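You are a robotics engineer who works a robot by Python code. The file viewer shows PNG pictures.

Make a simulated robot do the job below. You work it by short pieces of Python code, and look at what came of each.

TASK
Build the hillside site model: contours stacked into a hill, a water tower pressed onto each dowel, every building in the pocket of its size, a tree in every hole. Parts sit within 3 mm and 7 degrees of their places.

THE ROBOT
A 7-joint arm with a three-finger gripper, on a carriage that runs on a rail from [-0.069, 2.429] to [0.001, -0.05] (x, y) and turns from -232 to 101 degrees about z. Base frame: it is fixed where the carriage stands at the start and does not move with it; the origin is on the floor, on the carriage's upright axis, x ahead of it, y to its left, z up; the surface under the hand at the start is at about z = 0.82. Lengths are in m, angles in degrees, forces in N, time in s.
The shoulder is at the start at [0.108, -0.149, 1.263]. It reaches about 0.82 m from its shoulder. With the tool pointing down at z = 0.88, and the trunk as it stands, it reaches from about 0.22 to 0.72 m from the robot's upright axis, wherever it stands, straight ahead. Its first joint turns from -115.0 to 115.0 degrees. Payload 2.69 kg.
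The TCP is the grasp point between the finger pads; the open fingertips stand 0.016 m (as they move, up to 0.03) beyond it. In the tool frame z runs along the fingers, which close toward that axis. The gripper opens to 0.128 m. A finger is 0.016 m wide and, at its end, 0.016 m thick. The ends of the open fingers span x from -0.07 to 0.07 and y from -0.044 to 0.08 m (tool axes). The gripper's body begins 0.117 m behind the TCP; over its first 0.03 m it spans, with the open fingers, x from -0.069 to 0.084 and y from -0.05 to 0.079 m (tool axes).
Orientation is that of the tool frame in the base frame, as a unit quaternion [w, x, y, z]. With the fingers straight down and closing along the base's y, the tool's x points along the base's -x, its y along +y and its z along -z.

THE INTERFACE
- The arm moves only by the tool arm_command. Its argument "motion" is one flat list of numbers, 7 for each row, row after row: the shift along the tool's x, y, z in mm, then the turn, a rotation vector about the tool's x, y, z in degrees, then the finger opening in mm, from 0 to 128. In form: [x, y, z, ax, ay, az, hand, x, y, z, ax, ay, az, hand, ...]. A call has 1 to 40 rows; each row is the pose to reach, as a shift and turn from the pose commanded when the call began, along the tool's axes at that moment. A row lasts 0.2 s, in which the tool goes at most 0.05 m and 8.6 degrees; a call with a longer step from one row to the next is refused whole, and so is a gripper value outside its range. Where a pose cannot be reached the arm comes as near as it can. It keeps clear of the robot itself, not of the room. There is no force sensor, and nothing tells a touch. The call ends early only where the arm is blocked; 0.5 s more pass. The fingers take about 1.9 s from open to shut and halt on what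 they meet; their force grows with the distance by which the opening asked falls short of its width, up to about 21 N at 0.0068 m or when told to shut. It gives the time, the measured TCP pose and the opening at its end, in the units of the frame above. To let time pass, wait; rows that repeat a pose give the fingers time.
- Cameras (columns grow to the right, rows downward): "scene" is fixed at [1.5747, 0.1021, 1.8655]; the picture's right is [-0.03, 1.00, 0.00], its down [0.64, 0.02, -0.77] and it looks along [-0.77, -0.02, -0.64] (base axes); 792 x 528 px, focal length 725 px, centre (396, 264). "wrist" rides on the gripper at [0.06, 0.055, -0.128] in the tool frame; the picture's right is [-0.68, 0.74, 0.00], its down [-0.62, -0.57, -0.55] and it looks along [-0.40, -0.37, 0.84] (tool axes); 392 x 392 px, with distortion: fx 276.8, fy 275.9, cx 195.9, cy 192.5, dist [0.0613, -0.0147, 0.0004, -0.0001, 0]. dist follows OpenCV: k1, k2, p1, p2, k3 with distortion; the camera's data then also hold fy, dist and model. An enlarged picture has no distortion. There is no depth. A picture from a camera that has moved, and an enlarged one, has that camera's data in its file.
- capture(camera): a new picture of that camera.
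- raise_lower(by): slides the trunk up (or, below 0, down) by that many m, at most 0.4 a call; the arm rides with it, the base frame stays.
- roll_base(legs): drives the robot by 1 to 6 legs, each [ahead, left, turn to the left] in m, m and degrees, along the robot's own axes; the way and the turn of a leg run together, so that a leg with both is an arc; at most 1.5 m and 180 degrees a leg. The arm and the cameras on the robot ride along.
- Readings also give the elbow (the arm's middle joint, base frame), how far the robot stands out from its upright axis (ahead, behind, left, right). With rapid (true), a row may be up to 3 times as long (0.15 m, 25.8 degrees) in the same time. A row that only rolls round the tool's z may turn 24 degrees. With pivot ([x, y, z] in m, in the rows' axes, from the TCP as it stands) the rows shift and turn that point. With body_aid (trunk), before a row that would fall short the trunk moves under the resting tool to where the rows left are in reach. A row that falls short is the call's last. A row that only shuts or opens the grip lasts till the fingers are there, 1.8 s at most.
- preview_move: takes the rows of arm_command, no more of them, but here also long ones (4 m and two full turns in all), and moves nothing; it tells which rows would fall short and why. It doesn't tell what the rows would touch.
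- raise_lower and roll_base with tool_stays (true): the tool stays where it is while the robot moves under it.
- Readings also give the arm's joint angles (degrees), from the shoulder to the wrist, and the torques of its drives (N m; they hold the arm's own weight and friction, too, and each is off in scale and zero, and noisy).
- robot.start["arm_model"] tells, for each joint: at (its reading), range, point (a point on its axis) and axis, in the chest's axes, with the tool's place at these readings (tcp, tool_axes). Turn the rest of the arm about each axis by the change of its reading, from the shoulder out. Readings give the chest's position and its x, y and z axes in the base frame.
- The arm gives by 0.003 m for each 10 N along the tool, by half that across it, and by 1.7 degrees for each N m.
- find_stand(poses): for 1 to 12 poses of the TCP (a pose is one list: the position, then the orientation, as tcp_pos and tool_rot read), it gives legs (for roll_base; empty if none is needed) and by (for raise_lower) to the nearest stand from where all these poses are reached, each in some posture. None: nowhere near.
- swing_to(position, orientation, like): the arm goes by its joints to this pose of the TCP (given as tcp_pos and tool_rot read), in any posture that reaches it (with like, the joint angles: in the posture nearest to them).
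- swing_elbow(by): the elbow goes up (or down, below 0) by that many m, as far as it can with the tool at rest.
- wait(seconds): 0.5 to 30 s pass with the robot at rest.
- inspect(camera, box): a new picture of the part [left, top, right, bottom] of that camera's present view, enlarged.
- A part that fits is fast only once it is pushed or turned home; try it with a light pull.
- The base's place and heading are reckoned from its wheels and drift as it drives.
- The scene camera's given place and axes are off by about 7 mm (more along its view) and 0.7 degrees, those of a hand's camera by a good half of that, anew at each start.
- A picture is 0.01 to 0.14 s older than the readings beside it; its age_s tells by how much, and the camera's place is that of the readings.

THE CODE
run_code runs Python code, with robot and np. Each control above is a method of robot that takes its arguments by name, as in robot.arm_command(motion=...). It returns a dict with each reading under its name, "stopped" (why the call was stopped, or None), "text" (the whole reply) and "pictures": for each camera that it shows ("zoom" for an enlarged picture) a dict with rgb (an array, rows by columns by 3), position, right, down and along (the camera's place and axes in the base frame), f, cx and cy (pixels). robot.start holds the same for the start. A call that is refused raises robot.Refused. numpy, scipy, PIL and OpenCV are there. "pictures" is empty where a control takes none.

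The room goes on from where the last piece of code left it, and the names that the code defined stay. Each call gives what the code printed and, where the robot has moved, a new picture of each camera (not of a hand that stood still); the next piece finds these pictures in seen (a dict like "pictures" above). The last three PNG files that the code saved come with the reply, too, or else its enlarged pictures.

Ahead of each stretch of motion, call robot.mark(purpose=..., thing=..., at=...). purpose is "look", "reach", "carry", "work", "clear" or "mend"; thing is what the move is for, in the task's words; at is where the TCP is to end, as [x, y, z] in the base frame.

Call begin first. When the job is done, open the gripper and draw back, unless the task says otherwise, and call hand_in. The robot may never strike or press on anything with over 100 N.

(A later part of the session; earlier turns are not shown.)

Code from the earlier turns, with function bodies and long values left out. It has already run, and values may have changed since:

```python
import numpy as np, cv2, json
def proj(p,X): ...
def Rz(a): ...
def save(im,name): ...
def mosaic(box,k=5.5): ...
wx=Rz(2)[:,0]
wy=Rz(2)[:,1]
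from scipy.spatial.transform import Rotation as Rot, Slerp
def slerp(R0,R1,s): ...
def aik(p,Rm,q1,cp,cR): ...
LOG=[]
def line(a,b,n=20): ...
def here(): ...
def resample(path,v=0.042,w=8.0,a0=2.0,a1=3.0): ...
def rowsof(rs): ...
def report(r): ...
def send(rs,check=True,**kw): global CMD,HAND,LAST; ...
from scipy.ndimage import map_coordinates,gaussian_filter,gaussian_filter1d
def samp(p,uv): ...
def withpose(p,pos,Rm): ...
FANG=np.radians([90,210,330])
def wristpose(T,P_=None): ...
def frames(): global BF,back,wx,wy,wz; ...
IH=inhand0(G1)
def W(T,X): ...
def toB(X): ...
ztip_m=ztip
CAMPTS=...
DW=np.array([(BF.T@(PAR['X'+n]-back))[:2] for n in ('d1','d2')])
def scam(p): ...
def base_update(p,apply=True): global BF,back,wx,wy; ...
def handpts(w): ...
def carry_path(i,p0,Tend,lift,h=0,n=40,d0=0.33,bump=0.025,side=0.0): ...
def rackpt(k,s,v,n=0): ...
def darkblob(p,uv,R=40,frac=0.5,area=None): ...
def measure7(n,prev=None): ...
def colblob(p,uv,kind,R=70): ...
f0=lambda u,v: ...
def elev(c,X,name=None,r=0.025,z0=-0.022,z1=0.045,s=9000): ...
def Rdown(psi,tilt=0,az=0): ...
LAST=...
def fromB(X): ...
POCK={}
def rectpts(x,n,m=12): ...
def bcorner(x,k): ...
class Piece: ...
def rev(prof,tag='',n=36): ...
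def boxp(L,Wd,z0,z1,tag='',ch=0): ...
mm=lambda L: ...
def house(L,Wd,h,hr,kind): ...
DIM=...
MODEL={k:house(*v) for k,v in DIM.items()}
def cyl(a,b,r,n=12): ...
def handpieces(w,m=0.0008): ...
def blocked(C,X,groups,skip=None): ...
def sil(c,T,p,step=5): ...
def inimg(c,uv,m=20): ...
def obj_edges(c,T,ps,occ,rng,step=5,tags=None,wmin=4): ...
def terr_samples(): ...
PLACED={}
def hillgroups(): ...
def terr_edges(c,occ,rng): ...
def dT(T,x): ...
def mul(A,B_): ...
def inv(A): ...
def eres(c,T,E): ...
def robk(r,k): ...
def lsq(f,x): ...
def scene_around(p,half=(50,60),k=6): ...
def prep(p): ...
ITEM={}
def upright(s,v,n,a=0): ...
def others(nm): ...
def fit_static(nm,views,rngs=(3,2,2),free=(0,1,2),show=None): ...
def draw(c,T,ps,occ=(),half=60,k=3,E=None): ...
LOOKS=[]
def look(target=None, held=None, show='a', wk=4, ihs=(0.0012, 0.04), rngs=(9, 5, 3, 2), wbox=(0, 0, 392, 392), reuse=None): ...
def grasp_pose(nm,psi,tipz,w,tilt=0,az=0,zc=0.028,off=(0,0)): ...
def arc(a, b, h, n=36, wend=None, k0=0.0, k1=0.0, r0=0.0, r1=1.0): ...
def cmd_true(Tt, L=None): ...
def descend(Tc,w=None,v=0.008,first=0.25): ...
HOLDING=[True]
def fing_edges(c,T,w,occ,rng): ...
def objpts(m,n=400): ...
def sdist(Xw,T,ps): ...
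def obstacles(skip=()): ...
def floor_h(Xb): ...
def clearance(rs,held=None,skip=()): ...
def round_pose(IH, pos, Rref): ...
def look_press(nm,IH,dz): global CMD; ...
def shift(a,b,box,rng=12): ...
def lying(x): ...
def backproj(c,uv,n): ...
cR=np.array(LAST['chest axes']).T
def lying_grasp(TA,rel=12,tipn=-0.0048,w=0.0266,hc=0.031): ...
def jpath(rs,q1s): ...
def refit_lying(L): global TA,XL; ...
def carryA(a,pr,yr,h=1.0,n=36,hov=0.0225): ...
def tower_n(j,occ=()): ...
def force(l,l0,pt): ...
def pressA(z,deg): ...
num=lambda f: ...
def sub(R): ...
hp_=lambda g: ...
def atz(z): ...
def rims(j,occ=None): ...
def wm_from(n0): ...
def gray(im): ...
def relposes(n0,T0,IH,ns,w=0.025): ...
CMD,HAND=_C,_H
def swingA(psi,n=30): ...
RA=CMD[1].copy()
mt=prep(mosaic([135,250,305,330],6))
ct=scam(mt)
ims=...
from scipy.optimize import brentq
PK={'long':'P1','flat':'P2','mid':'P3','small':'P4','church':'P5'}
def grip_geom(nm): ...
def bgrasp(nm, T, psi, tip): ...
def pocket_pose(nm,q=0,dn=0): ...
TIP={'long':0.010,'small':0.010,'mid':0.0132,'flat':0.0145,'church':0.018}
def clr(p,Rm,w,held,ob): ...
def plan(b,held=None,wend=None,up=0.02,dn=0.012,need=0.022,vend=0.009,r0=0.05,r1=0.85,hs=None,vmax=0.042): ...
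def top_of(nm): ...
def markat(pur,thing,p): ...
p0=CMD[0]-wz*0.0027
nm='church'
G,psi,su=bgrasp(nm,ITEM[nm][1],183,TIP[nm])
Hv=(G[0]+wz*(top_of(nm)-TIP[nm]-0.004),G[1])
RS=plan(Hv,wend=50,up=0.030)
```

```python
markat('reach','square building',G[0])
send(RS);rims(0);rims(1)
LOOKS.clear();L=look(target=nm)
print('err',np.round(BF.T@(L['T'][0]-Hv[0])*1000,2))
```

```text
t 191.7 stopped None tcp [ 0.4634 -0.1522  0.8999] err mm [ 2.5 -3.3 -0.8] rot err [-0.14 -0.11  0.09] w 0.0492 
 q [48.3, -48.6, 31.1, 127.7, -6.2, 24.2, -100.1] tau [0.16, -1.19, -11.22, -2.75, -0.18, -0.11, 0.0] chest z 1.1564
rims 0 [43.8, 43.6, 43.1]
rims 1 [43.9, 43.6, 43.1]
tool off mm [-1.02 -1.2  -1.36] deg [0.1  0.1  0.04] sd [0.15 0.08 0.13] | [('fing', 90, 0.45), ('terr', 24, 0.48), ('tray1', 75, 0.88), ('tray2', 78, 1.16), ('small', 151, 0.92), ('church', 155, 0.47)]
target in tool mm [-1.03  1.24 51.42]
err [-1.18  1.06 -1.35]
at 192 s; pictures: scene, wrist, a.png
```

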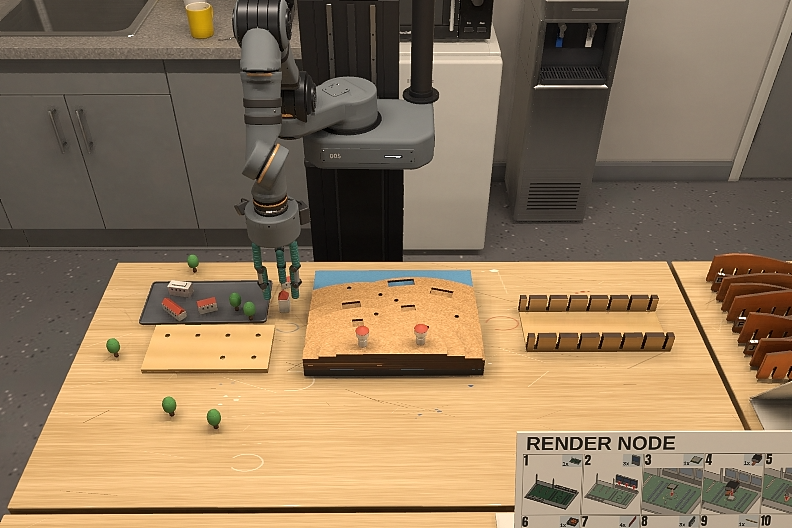

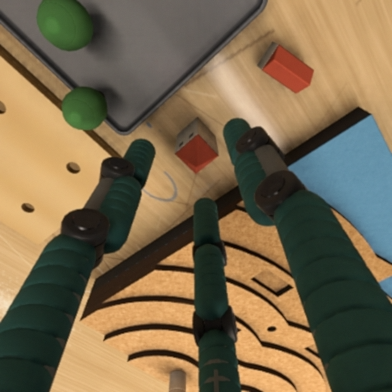

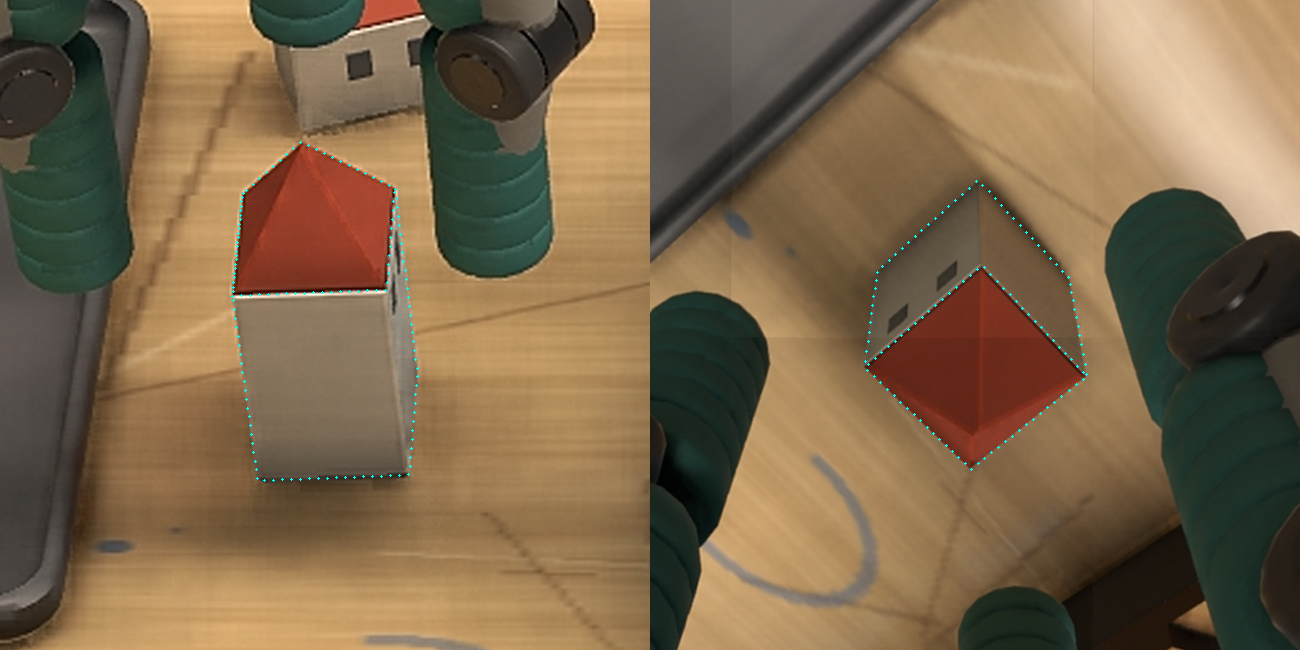

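```python
def take(nm,G,wmid,v=0.009,wg=None):
    global L,IH
    descend(cmd_true(G),w=wmid,v=v)
    L=look(target=nm,show=None);e=L['T'][0]-G[0];print('err',np.round(BF.T@e*1000,2),np.degrees(Rot.from_matrix(L['T'][1]@G[1].T).as_rotvec()).round(2))
    el=e-wz*(e@wz)
    if np.linalg.norm(el)>0.0025: print('too far off');return False
    corr=el*0.7 if np.linalg.norm(el)>0.0006 else 0*el;p1=CMD[0]-corr;wg=wg or grip_geom(nm)[0]*1000
    send([(p1,CMD[1],min(wg+3.5,wmid-3.5)),(p1,CMD[1],wg-2),(p1,CMD[1],0)],check=False);HOLDING[0]=True
    T=(L['T'][0]-corr,L['T'][1]);I1=mul(inv(T),ITEM[nm][1]);I0=mul(inv(G),ITEM[nm][1]);IH=(np.r_[I0[0][:2],I1[0][2]],I0[1])
    L=look(held=(nm,IH),ihs=(0.001,0.03),s_from=0);IH=L['IH'];return True
take(nm,G,38)
for k_ in PK:
    Gk=bgrasp(k_,ITEM[k_][1],140,TIP[k_])[0];Pk=bgrasp(k_,pocket_pose(k_),130,TIP[k_])[0]
    print(k_,[jpath([X,(X[0]+wz*0.07,X[1])],[q1,q1]) for X,q1 in((Gk,55),(Pk,40))])
```

```text
5 rows
t 193.2 stopped None tcp [ 0.4647 -0.1505  0.8685] err mm [ 2.8 -2.9 -1.1] rot err [-0.13  0.06  0.13] w 0.0389 
 q [48.4, -48.9, 37.2, 127.4, -4.7, 17.6, -98.2] tau [0.59, -1.0, -11.83, -2.22, -0.13, -0.09, 0.02] chest z 1.1564
tool off mm [-1.07 -1.6  -1.17] deg [ 0.05 -0.05  0.07] sd [0.08 0.06 0.12] | [('fing', 72, 0.42), ('terr', 31, 0.21), ('tray1', 87, 0.95), ('tray2', 89, 0.71), ('small', 170, 0.17), ('church', 151, 0.3)]
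target in tool mm [-0.42  2.41 20.55]
err [-0.4   0.05  0.19] [-0.05 -0.15  0.03]
t 194.3 stopped None tcp [ 0.4644 -0.1504  0.8689] err mm [ 2.5 -2.8 -0.7] rot err [-0.13  0.06  0.13] w 0.0257 
 q [48.4, -48.9, 37.1, 127.5, -4.7, 17.7, -98.2] tau [0.41, -0.74, -11.68, -2.45, -0.13, -0.05, -0.03] chest z 1.1564
tool off mm [-1.21 -1.52 -0.91] deg [ 0.11 -0.03  0.06] sd [0.1  0.07 0.14] | [('fing', 62, 0.33), ('terr', 21, 0.13), ('tray1', 87, 1.32), ('tray2', 85, 0.8), ('small', 176, 0.12), ('held_s', 87, 0.11), ('held_w', 130, 0.21)]
in hand d mm [0.15 0.02 0.06] deg [ 0.07  0.66 -1.87] sd [0.09 0.09 0.15] [0.36 0.34 0.47]
part at [-228.14  187.96  -19.71] lean s,v [0.65 0.07] yaw 1.11
long [[[55, -22, 49, 98, -9, 38, -93], [55, -22, 39, 97, -13, 51, -97]], [[40, -87, 37, 124, -5, 22, 3], [40, -87, 25, 122, -10, 39, -1]]]
flat [[[55, -17, 42, 114, -7, 27, -126], [55, -17, 32, 112, -11, 42, -129]], [[40, -92, 46, 96, -11, 44, 25], [40, -92, 37, 94, -15, 57, 21]]]
mid [[[55, -30, 42, 114, -6, 27, -85], [55, -30, 31, 113, -10, 41, -88]], [[40, -63, 35, 121, -7, 28, -24], [40, -63, 24, 118, -11, 44, -29]]]
small [[[55, -57, 35, 145, 162, 1, 149], [55, -57, 18, 144, -5, 21, -54]], [[40, -78, 44, 99, -11, 43, -11], [40, -78, 35, 95, -15, 57, -15]]]
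church [[[55, -58, 39, 125, -4, 19, -66], [55, -58, 26, 123, -9, 35, -70]], [[40, -62, 42, 99, -12, 45, -28], [40, -62, 33, 95, -16, 60, -32]]]
at 194 s; pictures: scene, wrist, a.png
```

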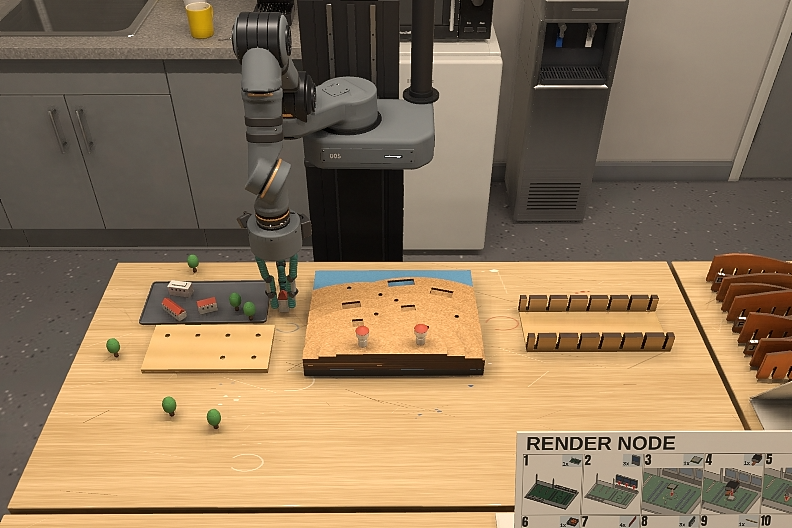

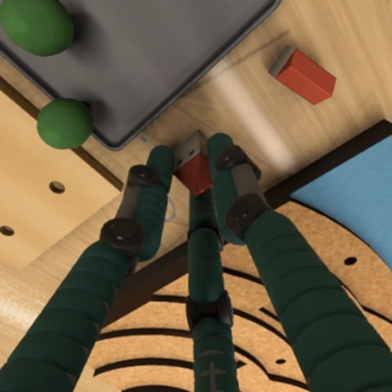

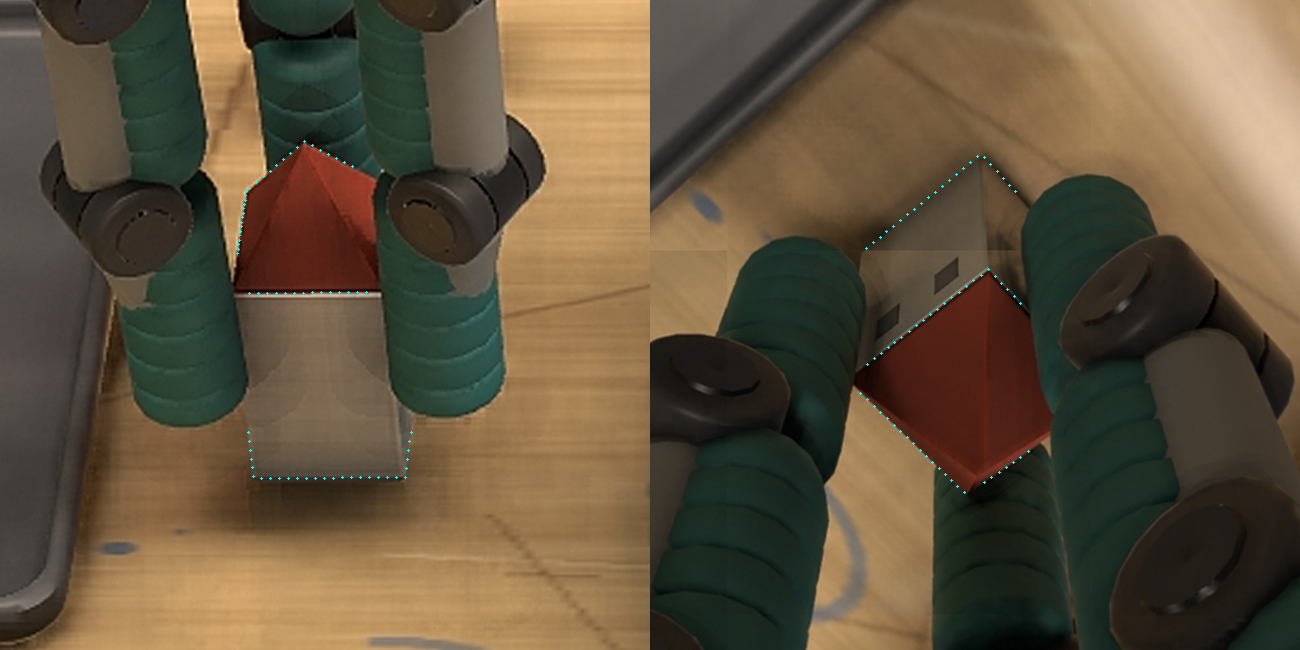

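```python
def carry(nm,q,hov=0.011,name=None,up=0.012):
    global L,IH,RS,TGT
    TGT=pocket_pose(nm,q);P=mul(TGT,inv(IH));b=(P[0]+wz*hov,P[1])
    RS=plan(b,held=(nm,IH),up=up,dn=0.010,vend=0.007)
    markat('carry',name,P[0])
    if not send(RS):return
    LOOKS.clear();L=look(held=(nm,IH),ihs=(0.0006,0.015));IH=L['IH'];perr()
def perr():
    D=mul(inv(TGT),L['To']);print('vs target: along,across,up',np.round(D[0]*1000,2),'rot',np.degrees(Rot.from_matrix(D[1]).as_rotvec()).round(2));return D
carry('church',-90,name='square building')
```

```text
h 0.959 17 rows 2:3floor 13:17floor 25:41 24:57 14:66 14:76 14:50 15:47 15:48 16:44 16:43 17:39 18:29 20:17towerA 15:11towerA 9:7floor 2:4floor
t 198.2 stopped None tcp [0.5505 0.0047 0.9238] err mm [ 3.4 -3.5 -0.1] rot err [-0.1  -0.2   0.24] w 0.0257 
 q [23.0, -39.7, 34.3, 110.5, -10.7, 39.7, -2.7] tau [0.95, -1.05, -12.97, -4.0, -0.02, -0.17, -0.07] chest z 1.1564
tool off mm [-0.17 -0.23 -0.11] deg [-0.03 -0.11  0.07] sd [0.24 0.18 0.39] | [('fing', 60, 0.34), ('terr', 20, 0.08), ('held_s', 88, 0.37), ('held_w', 132, 0.21)]
in hand d mm [-0.14 -0.33  0.23] deg [-0.18  0.24 -0.37] sd [0.13 0.13 0.31] [0.28 0.22 0.39]
part at [-70.83  95.14  34.66] lean s,v [ 0.24 -0.12] yaw -84.11
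vs target: along,across,up [-0.07 -0.64 10.66] rot [-0.22  0.14 -0.3 ]
at 198 s; pictures: scene, wrist, a.png
```

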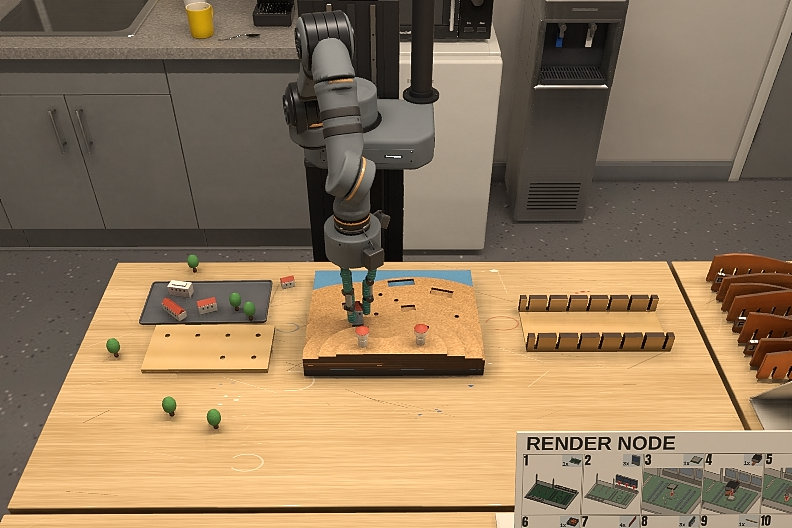

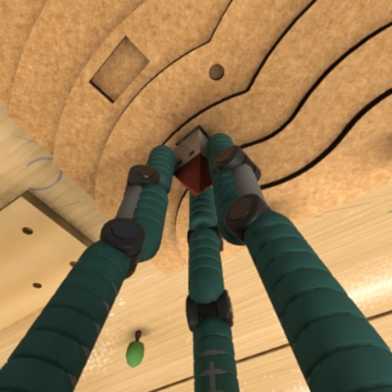

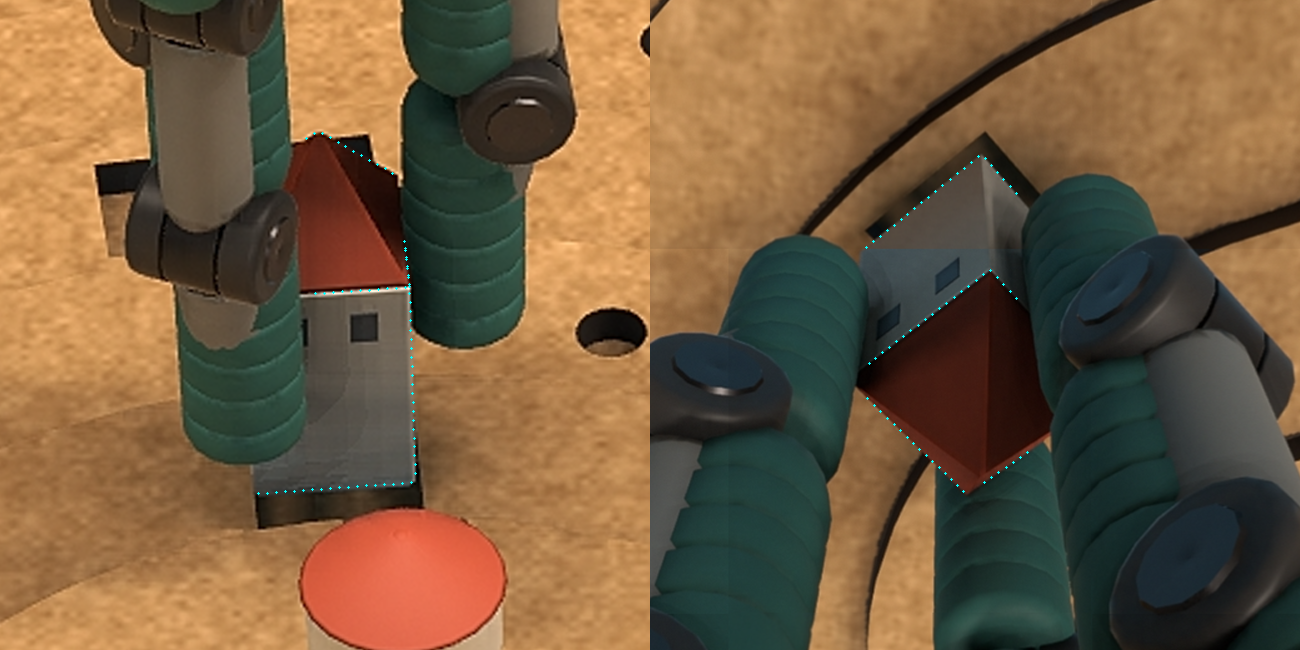

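```python
def lower(nm,dz,gain=1.0,step=0.003,ihs=(0.0005,0.012)):
    global L,IH
    P=mul(TGT,inv(IH));Tc=cmd_true((P[0]+wz*dz,P[1]));a=here();d=Tc[0]-a[0];al=wz*(d@wz);lat=(d-al)*gain
    n=max(1,int(np.ceil(np.linalg.norm(al)/step+0.3)));Rc=slerp(a[1],Tc[1],gain) if gain>0 else a[1]
    fr=np.cumsum([0.7]+[1]*(n-2)+[0.7]) if n>1 else np.array([1.]);fr=fr/fr[-1]
    send([(a[0]+al*f+lat,Rc,0) for f in fr],check=False)
    L=look(held=(nm,IH),ihs=ihs,s_from=0);IH=L['IH'];return perr()
D=lower('church',0.0045)
```

```text
t 199.0 stopped None tcp [0.549  0.0056 0.9154] err mm [ 2.  -3.  -2.3] rot err [-0.35  0.02 -0.06] w 0.0257 
 q [23.0, -39.9, 35.5, 110.7, -10.3, 38.2, -2.1] tau [0.57, -1.0, -12.8, -4.09, -0.11, 0.01, -0.02] chest z 1.1564
tool off mm [-0.51 -0.31 -0.9 ] deg [ 0.1  -0.05 -0.15] sd [0.22 0.18 0.38] | [('fing', 64, 0.27), ('terr', 20, 0.56), ('held_s', 65, 0.21), ('held_w', 99, 0.07)]
in hand d mm [-0.1  -0.1   0.21] deg [-0.03  0.02 -0.15] sd [0.18 0.15 0.3 ] [0.42 0.49 0.4 ]
part at [-70.24  95.42  27.51] lean s,v [-0.09 -0.07] yaw -84.19
vs target: along,across,up [-0.28 -0.04  3.51] rot [ 0.1   0.06 -0.38]
at 199 s; pictures: scene, wrist, a.png
```

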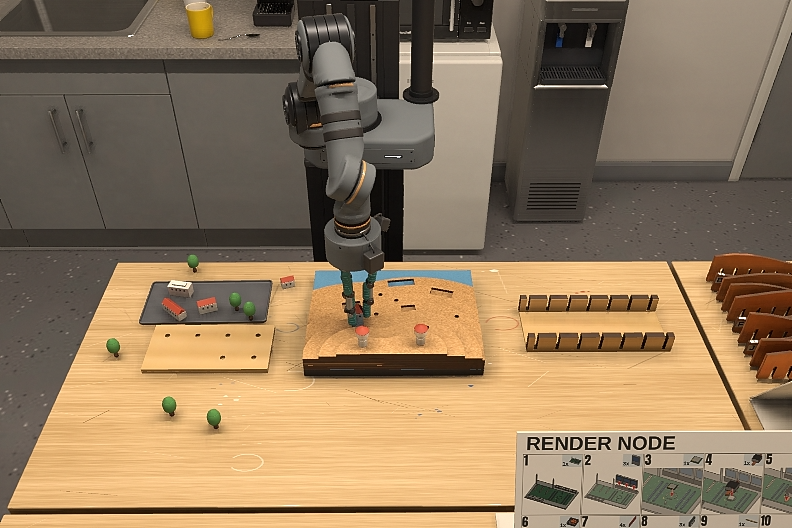

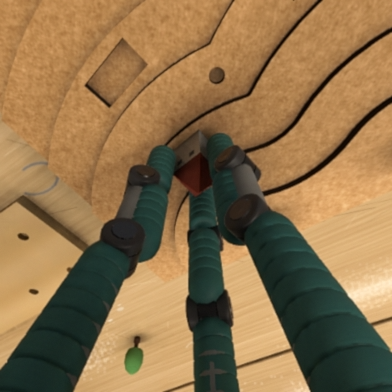

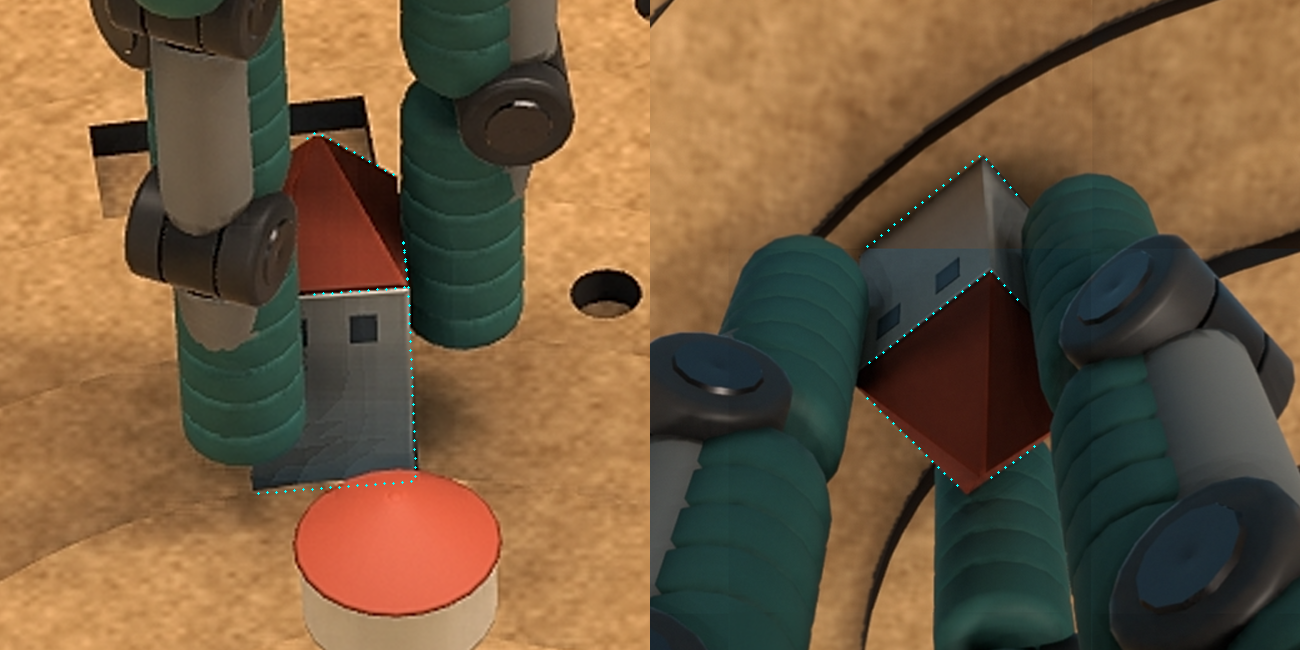

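```python
iF=len(LOG)-1
D=lower('church',-0.0007,gain=0)
print(force(LOG[-1][1],LOG[iF][1],L['To'][0])[0][:2])
cp=np.array(LAST['chest position'])
Gk=bgrasp('small',ITEM['small'][1],140,TIP['small'])[0]
for q1 in (-20,0,20,40,60,80,100):
    print(q1,[[np.round(q).astype(int).tolist() for q in aik(Gk[0],Gk[1],q1,cp+np.array([0,0,dz]),cR) if abs(q[4])<90] for dz in (0,-0.08)])
print(robot.preview_move(motion=rowsof([(CMD[0]+wz*0.06,CMD[1],40),(Gk[0]+wz*0.09,Gk[1],40),(Gk[0],Gk[1],40)]))['text'])
```

```text
t 199.6 stopped None tcp [0.5499 0.0069 0.9132] err mm [ 2.9 -1.7 -0.3] rot err [-0.32 -0.32 -0.06] w 0.0257 
 q [23.1, -40.0, 35.8, 111.1, -10.0, 37.1, -1.8] tau [1.27, -0.79, -11.21, -2.8, -0.16, 0.2, -0.08] chest z 1.1565
tool off mm [-0.6  -0.22  0.27] deg [ 0.05 -0.06 -0.09] sd [0.23 0.18 0.38] | [('fing', 62, 0.26), ('terr', 20, 0.52), ('held_s', 62, 0.16), ('held_w', 99, 0.07)]
in hand d mm [ 0.03  0.06 -0.1 ] deg [ 0.05  0.   -0.02] sd [0.18 0.15 0.31] [0.43 0.49 0.39]
part at [-70.1   95.54  24.57] lean s,v [-0.1  -0.08] yaw -84.13
vs target: along,across,up [-0.39  0.12  0.57] rot [ 0.11  0.07 -0.32]
[4.5 8. ]
-20 [[[-20, 65, 35, 142, 2, 4, -100]], [[-20, 65, 17, 140, -6, 27, -104]]]
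0 [[[0, 36, 34, 152, 0, -7, -84]], [[0, 37, 12, 150, -5, 21, -94]]]
20 [[[20, 1, 34, 156, 2, -12, -68]], [[20, 1, 10, 154, -4, 19, -78]]]
40 [[[40, -35, 34, 152, 0, -7, -53]], [[40, -35, 12, 150, -5, 21, -62]]]
60 [[[60, -64, 35, 142, 3, 3, -51]], [[60, -64, 17, 140, -6, 26, -54]]]
80 [[[80, -87, 38, 129, -3, 15, -49]], [[80, -87, 24, 127, -8, 34, -53]]]
100 [[[100, -106, 43, 113, -6, 27, -52]], [[100, -106, 31, 112, -11, 43, -57]]]
every row is in reach
at 200 s; pictures: scene, wrist, a.png
```

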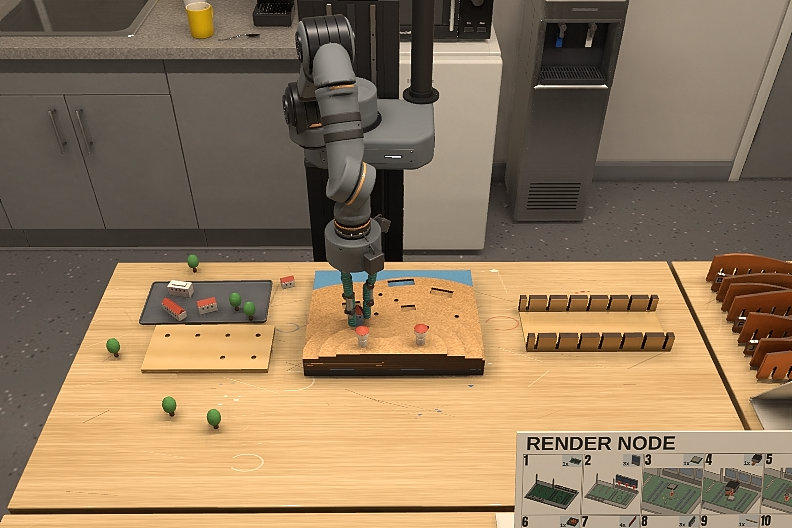

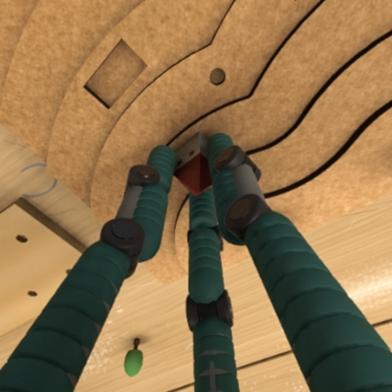

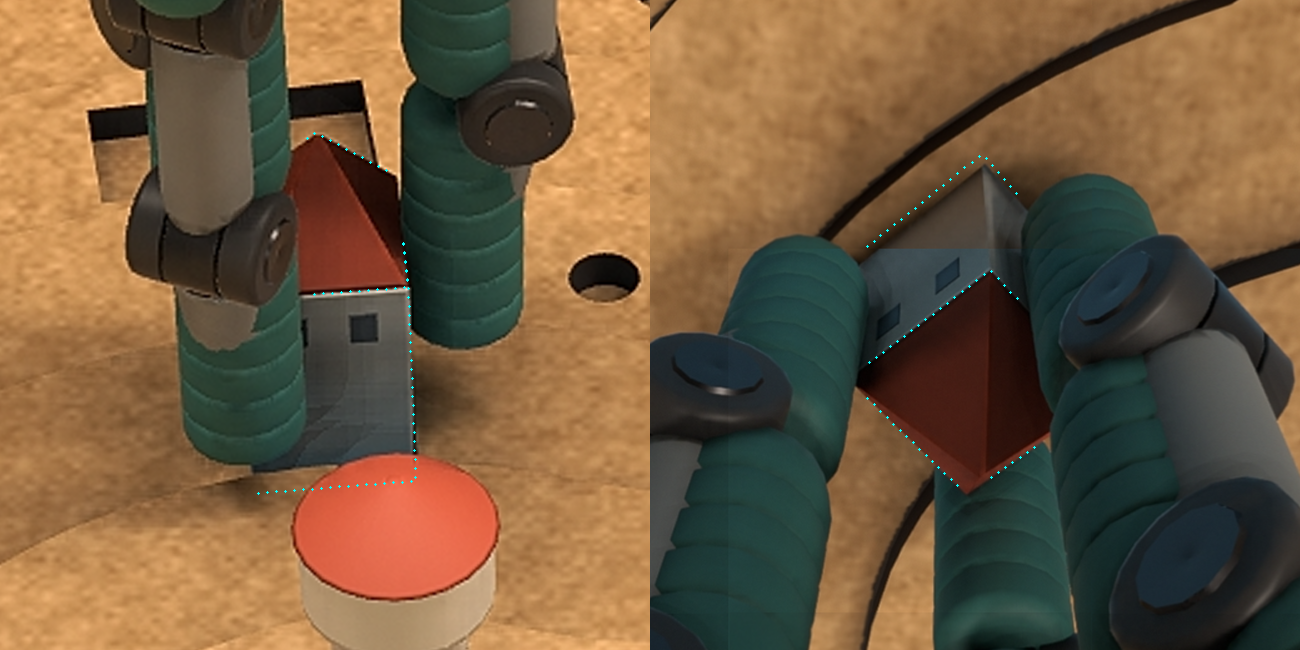

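```python
def release(nm,name,wopen,relax=0.0008,key=None):
    key=key or PK[nm];m=ITEM.pop(nm)[0];PLACED[key]=(m,TGT);HOLDING[0]=False
    p0=CMD[0]+wz*relax;markat('clear',name,p0+wz*0.03);send([(p0,CMD[1],wopen)],check=False)
release('church','square building',42)
nm='small';G,psi,su=bgrasp(nm,ITEM[nm][1],140,TIP[nm]);print(psi,su)
Hv=(G[0]+wz*(top_of(nm)-TIP[nm]+0.003),G[1])
RS=plan((Hv[0]+wz*0.07,Hv[1]),wend=48,up=0.030,dn=0.002,vend=0.02,vmax=0.034)
markat('reach','small house',G[0])
send(RS)
```

```text
t 200.4 stopped None tcp [0.5497 0.0067 0.9131] err mm [ 2.7 -1.9 -1.2] rot err [-0.2  -0.31 -0.06] w 0.0423 
 q [23.2, -40.1, 35.8, 111.2, -9.8, 37.0, -2.0] tau [0.05, -0.51, -12.59, -4.42, -0.16, -0.03, 0.0] chest z 1.1564
139.8172570529857 19.817257052985692
h 0.987 14 rows 2:4P5 7:3P5 9:6P5 15:16P5 23:23 30:40 31:52 31:54 31:64 31:83 31:72 27:68 19:63 6:59
t 203.6 stopped None tcp [ 0.3841 -0.1562  0.9506] err mm [ 3.9 -1.7  0.4] rot err [-0.36 -0.31  0.21] w 0.0478 
 q [57.4, -60.7, 14.6, 140.3, -8.0, 28.7, -54.8] tau [0.68, -0.55, -8.15, -3.11, 0.0, -0.16, -0.08] chest z 1.1563
at 204 s; pictures: scene, wrist
```

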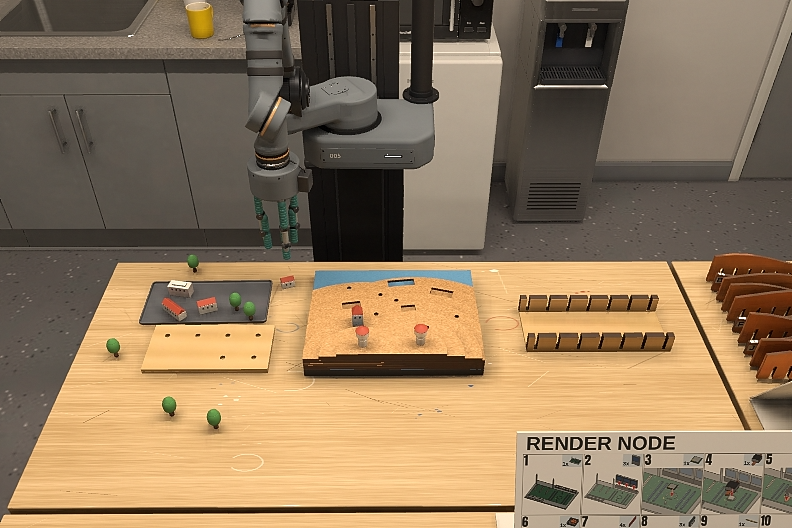

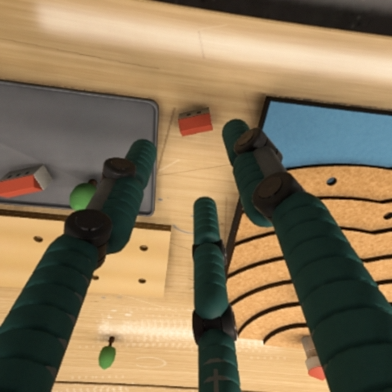

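```python
p_before=np.array(LAST['tcp_pos'])
LAST=robot.raise_lower(by=-0.065)
CMD=[CMD[0]+np.array([0,0,-0.065]),CMD[1]];LOG.append((CMD,{a:b for a,b in LAST.items() if a!='pictures'}));report(LAST);print(np.array(LAST['tcp_pos'])-p_before)
LOOKS.clear();L=look(target=nm,rngs=(12,8,5,3,2))
print('err',np.round(BF.T@(L['T'][0]-Hv[0])*1000,2))
```

```text
t 204.9 stopped None tcp [ 0.3841 -0.1561  0.884 ] err mm [ 3.9 -1.6 -1.2] rot err [-0.36 -0.31  0.06] w 0.0478 
 q [58.1, -61.6, 14.6, 139.9, -8.0, 29.2, -54.8] tau [0.24, -0.96, -7.83, -3.15, -0.02, -0.11, -0.01] chest z 1.0914
[ 0.      0.0001 -0.0666]
tool off mm [1.02 0.59 0.35] deg [-0.19 -0.09  0.1 ] sd [0.16 0.1  0.17] | [('fing', 93, 0.29), ('terr', 13, 0.58), ('tray1', 28, 0.61), ('tray2', 21, 0.34), ('mid', 34, 0.46), ('small', 139, 0.22)]
target in tool mm [-3.16 -1.72 37.7 ]
err [ 0.4  -0.98  5.34]
at 205 s; pictures: scene, wrist, a.png
```

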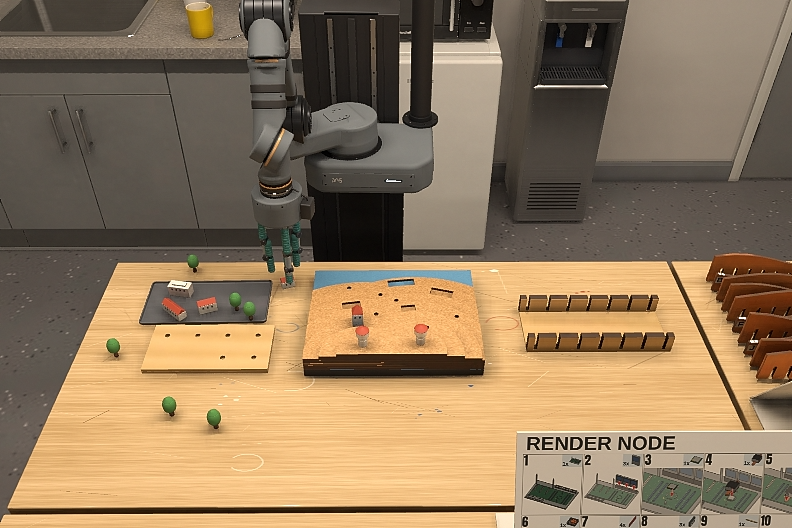

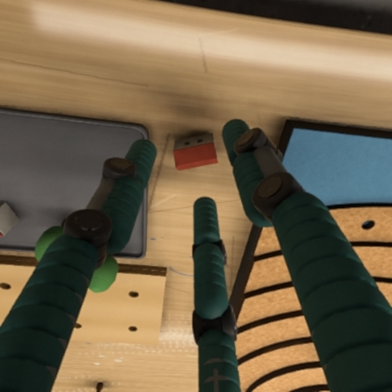

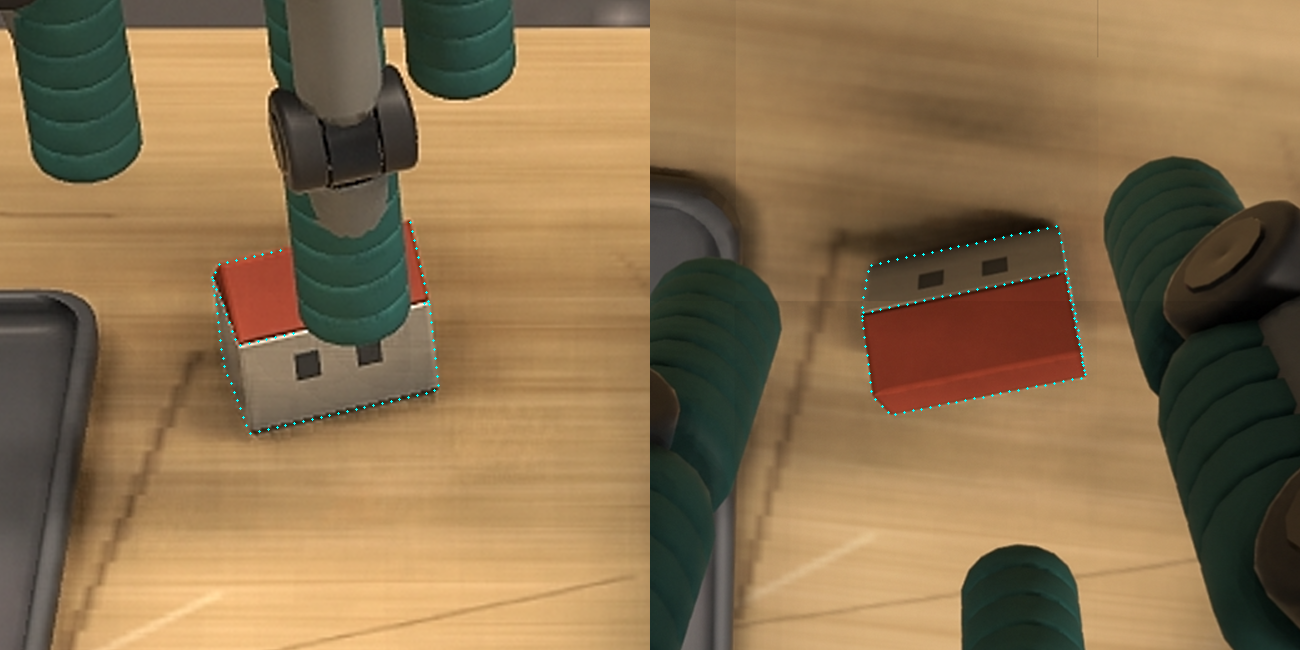

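```python
cw=withpose(L['wv'],*wristpose(L['T']));mt=prep(mosaic([135,250,305,330],6));ct=scam(mt)
def prof(c,A,B,n=121):
    X=fromB(np.linspace(A,B,n));uv=proj(c,X);return samp(c,uv[None])[0]
def edge_on(c,A,B,sign=1):
    # tray (grey) against table (orange): position of the strongest change in R-B
    p=prof(c,A,B,241);g=np.gradient(gaussian_filter1d(p[:,0]-p[:,2],2))*sign;return np.round(np.linspace(A,B,241)[g.argmax()]*1000,1)
print('wrist cam',np.round(toB(cw['position'])[0]*1000),'scene',np.round(toB(ct['position'])[0]*1000))
for n in (-0.010,):
    for v in (0.255,0.245,0.2):
        print('right rim',edge_on(cw,[-0.275,v,n],[-0.248,v,n]),edge_on(ct,[-0.275,v,n],[-0.248,v,n]))
    for s in (-0.285,-0.32,-0.36):
        print('back rim',edge_on(cw,[s,0.26,n],[s,0.30,n]),edge_on(ct,[s,0.26,n],[s,0.30,n]))
    for s in (-0.275,-0.4):
        print('front rim',edge_on(cw,[s,0.150,n],[s,0.115,n]),edge_on(ct,[s,0.150,n],[s,0.115,n]))
save(cv2.resize(L['wv']['rgb'][380:1150,0:800],None,fx=1.6,fy=1.6,interpolation=cv2.INTER_CUBIC),'a')
```

```text
wrist cam [-240.  344.  171.] scene [  -6. -927. 1024.]
right rim [-256.6  255.   -10. ] [-261.4  255.   -10. ]
right rim [-258.7  245.   -10. ] [-261.2  245.   -10. ]
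right rim [-261.2  200.   -10. ] [-260.4  200.   -10. ]
back rim [-285.   278.3  -10. ] [-285.   271.3  -10. ]
back rim [-320.   277.7  -10. ] [-320.   270.8  -10. ]
back rim [-360.  263.  -10.] [-360.  270.  -10.]
front rim [-275.   147.5  -10. ] [-275.   132.1  -10. ]
front rim [-400.  150.  -10.] [-400.   132.1  -10. ]
at 205 s; pictures: a.png
```

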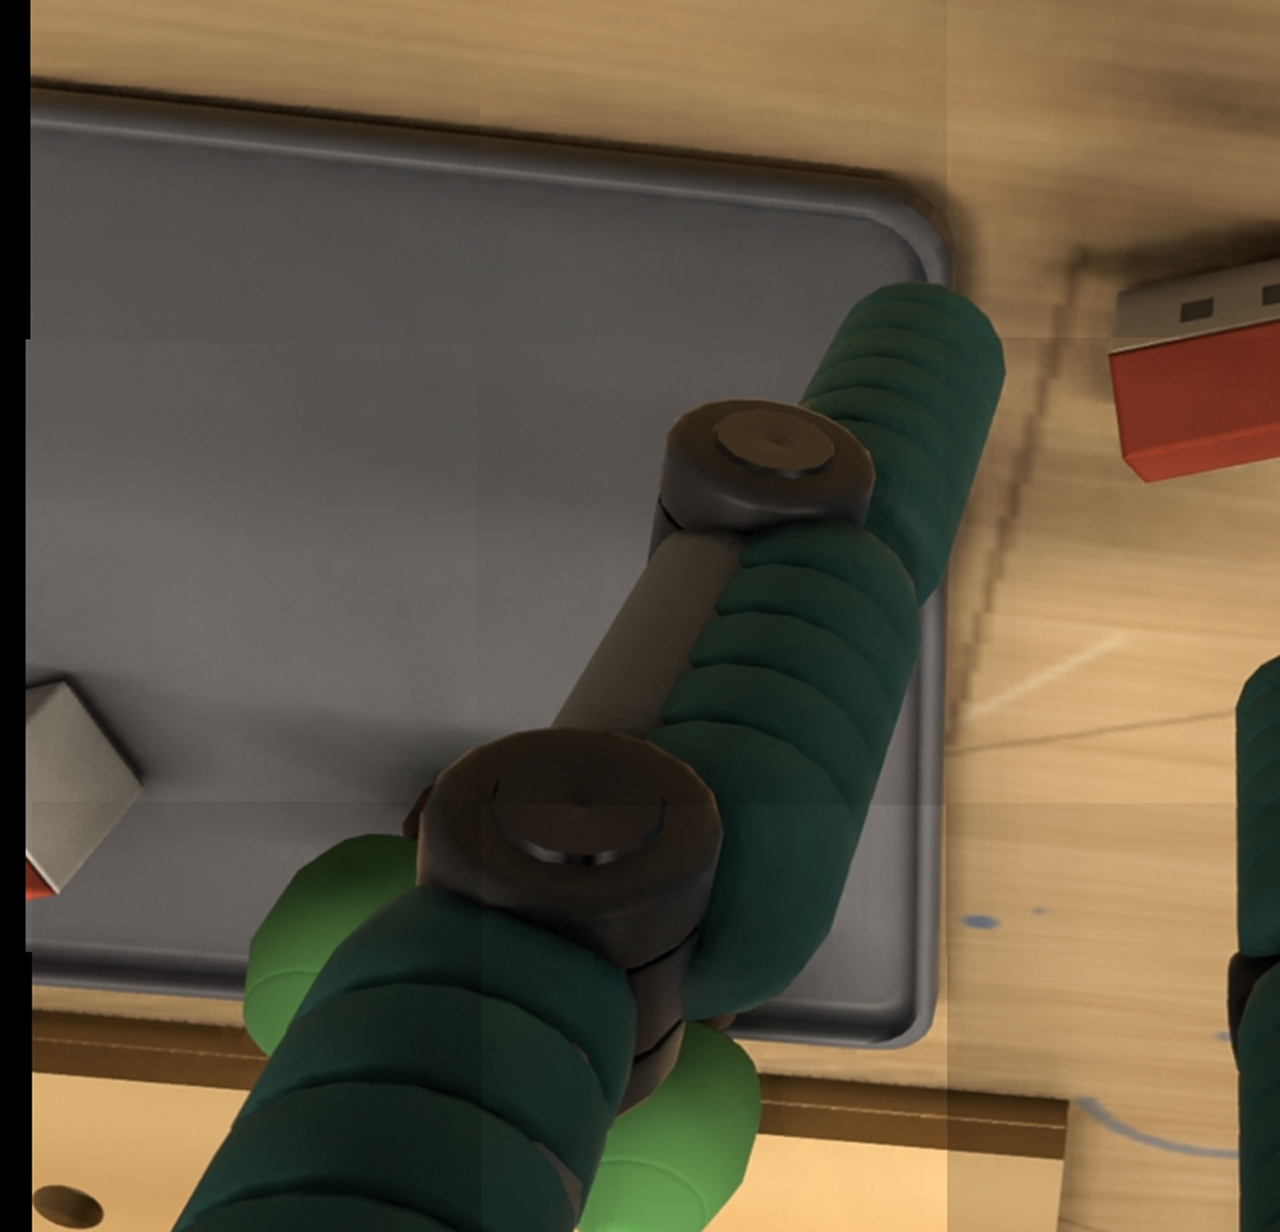

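```python
take(nm,G,35,v=0.008)
```

```text
5 rows
t 206.4 stopped None tcp [ 0.3828 -0.1573  0.8574] err mm [ 3.5 -2.4 -2.5] rot err [-0.19 -0.35  0.16] w 0.0354 
 q [62.8, -66.9, 21.1, 138.8, -5.2, 22.9, -53.5] tau [0.59, -0.86, -9.1, -2.67, -0.06, 0.0, -0.07] chest z 1.0895
tool off mm [ 1.19  0.02 -0.94] deg [ 0.01 -0.19  0.19] sd [0.11 0.1  0.15] | [('fing', 78, 0.29), ('terr', 12, 0.14), ('tray1', 50, 0.7), ('small', 113, 0.15)]
target in tool mm [-4.33 -1.86 11.09]
err [-0.57 -0.16 -1.28] [ 0.2  -0.1   0.09]
t 207.5 stopped None tcp [ 0.3828 -0.1574  0.8576] err mm [ 3.5 -2.5 -2.3] rot err [-0.19 -0.35  0.16] w 0.0209 
 q [62.8, -66.9, 21.1, 138.8, -5.2, 23.0, -53.5] tau [0.4, -0.66, -8.89, -2.96, -0.1, -0.05, -0.05] chest z 1.0895
tool off mm [ 0.9  0.2 -0.4] deg [-0.03 -0.09  0.13] sd [0.26 0.32 0.34] | [('fing', 65, 0.14), ('terr', 16, 0.32), ('tray1', 76, 0.77), ('mid', 2, 1.34), ('held_s', 51, 0.73), ('held_w', 16, 0.92)]
in hand d mm [-0.7   0.36  1.25] deg [-0.39 -0.73 -3.67] sd [0.39 0.45 0.48] [1.32 1.03 1.3 ]
part at [-228.16  261.63  -20.6 ] lean s,v [-0.98  0.16] yaw 16.18
at 208 s; pictures: scene, wrist, a.png
```

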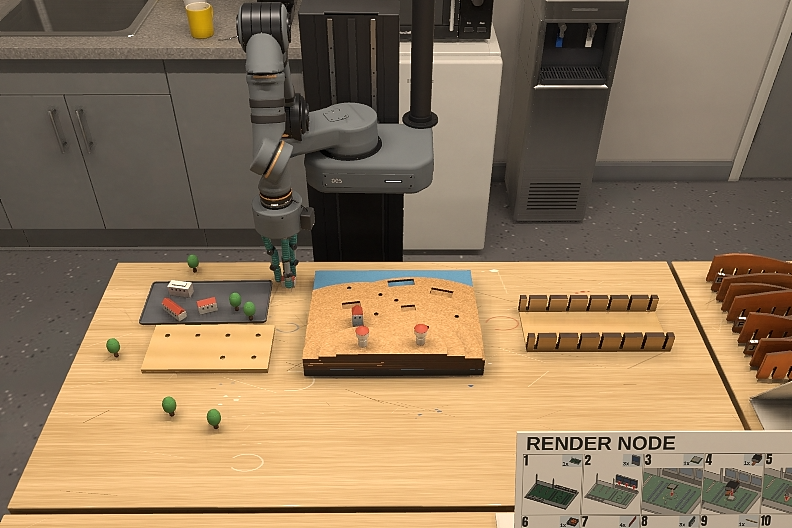

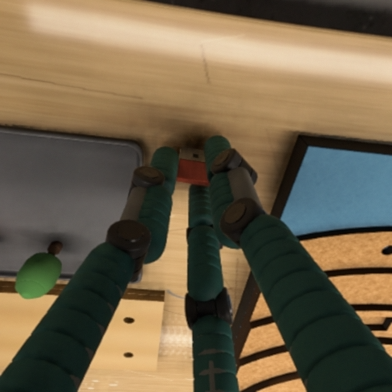

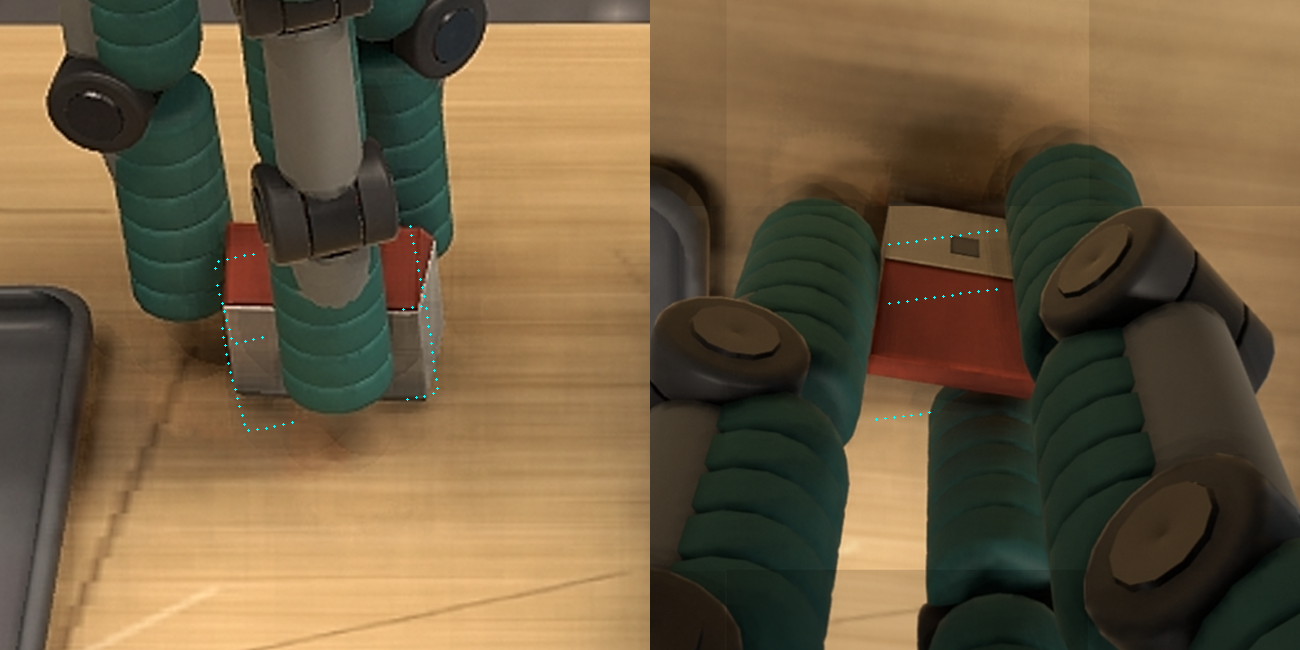

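```python
def seat2d(nm,yaw):
    # smallest finger radius over the part's position, for the part's long axis at `yaw` in the tool frame
    from scipy.optimize import minimize
    a,b=DIM[nm][0]/2,DIM[nm][1]/2;Rm=np.array([[np.cos(yaw),-np.sin(yaw)],[np.sin(yaw),np.cos(yaw)]])
    def rr(c):
        out=[]
        for A in FANG:
            u=np.array([np.cos(A),np.sin(A)]);f=lambda r:np.linalg.norm(np.maximum(np.abs(Rm.T@(r*u-c))-[a,b],0))-8
            out.append(brentq(f,0 if f(0)<0 else 1e-3,70) if f(0)<0 else 0)
        return max(out)
    s=min((minimize(rr,c0,method='Nelder-Mead',options=dict(xatol=0.01,fatol=0.001,initial_simplex=np.array([c0,c0+[2,0],c0+[0,2]]))) for c0 in (np.zeros(2),np.array([3.,3]),np.array([-3.,-3]))),key=lambda s:s.fun);return s.x,2*(s.fun-8)
I0=mul(inv(G),ITEM[nm][1]);y0=np.arctan2(I0[1][1,0],I0[1][0,0])
for d in range(0,64,4): c_,w_=seat2d(nm,y0+np.radians(d));print(d,np.round(c_,1),round(w_,1))
```

```text
0 [-4.  -2.3] 25.3
4 [-4.5 -1.2] 24.9
8 [-5.1  0.4] 23.9
12 [-5.1  1.2] 22.9
16 [-6.4  3. ] 22.1
20 [-5.8  2.8] 21.5
24 [-8.3  4.8] 21.2
28 [-4.5  2.4] 21.0
32 [-6.9  4. ] 21.0
36 [-7.   4.2] 21.2
40 [-6.2  4. ] 21.5
44 [-6.6  4.3] 22.1
48 [-5.   4.1] 22.9
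52 [-5.4  4.5] 23.9
56 [-1.2  4.5] 24.9
60 [0.  4.7] 25.3
at 208 s; pictures: none, as the robot has not moved
```

```python
import io,contextlib
best=None
for d in (22,26,30):
    for c_ in ((-4.5,2.4),(-3,2),(-6,3.5)):
        Ig=(np.r_[np.array(c_)/1000,I0[0][2]-0.0006],Rz(d)@I0[1])
        with contextlib.redirect_stdout(io.StringIO()): Lk=look(held=(nm,Ig),ihs=(0.0015,0.04),s_from=0,reuse=L,show=None,rngs=(9,6,4,3,2))
        n=sum(len(e[3][0]) for e in Lk['E'] if e[0].startswith('held'))
        if best is None or n>best[0]:best=(n,Lk['IH'])
L=look(held=(nm,best[1]),ihs=(0.001,0.02),s_from=0,reuse=L,rngs=(4,3,2));IH=L['IH'];print(np.round(IH[0]*1000,1),np.degrees(np.arctan2(IH[1][1,0],IH[1][0,0])-y0))
```

```text
tool off mm [ 0.87  0.08 -0.26] deg [-0.02 -0.03  0.17] sd [0.24 0.24 0.32] | [('fing', 65, 0.1), ('terr', 16, 0.34), ('tray1', 75, 0.62), ('mid', 2, 1.49), ('held_s', 80, 0.22), ('held_w', 68, 0.07)]
in hand d mm [ 0.11 -0.03  0.01] deg [-0.01 -0.22  0.56] sd [0.23 0.25 0.33] [0.51 0.57 0.6 ]
part at [-227.32  264.57  -19.7 ] lean s,v [ 0.18 -0.19] yaw -3.4
[-3.9  1.  39.6] 23.289270415499256
at 208 s; pictures: a.png
```

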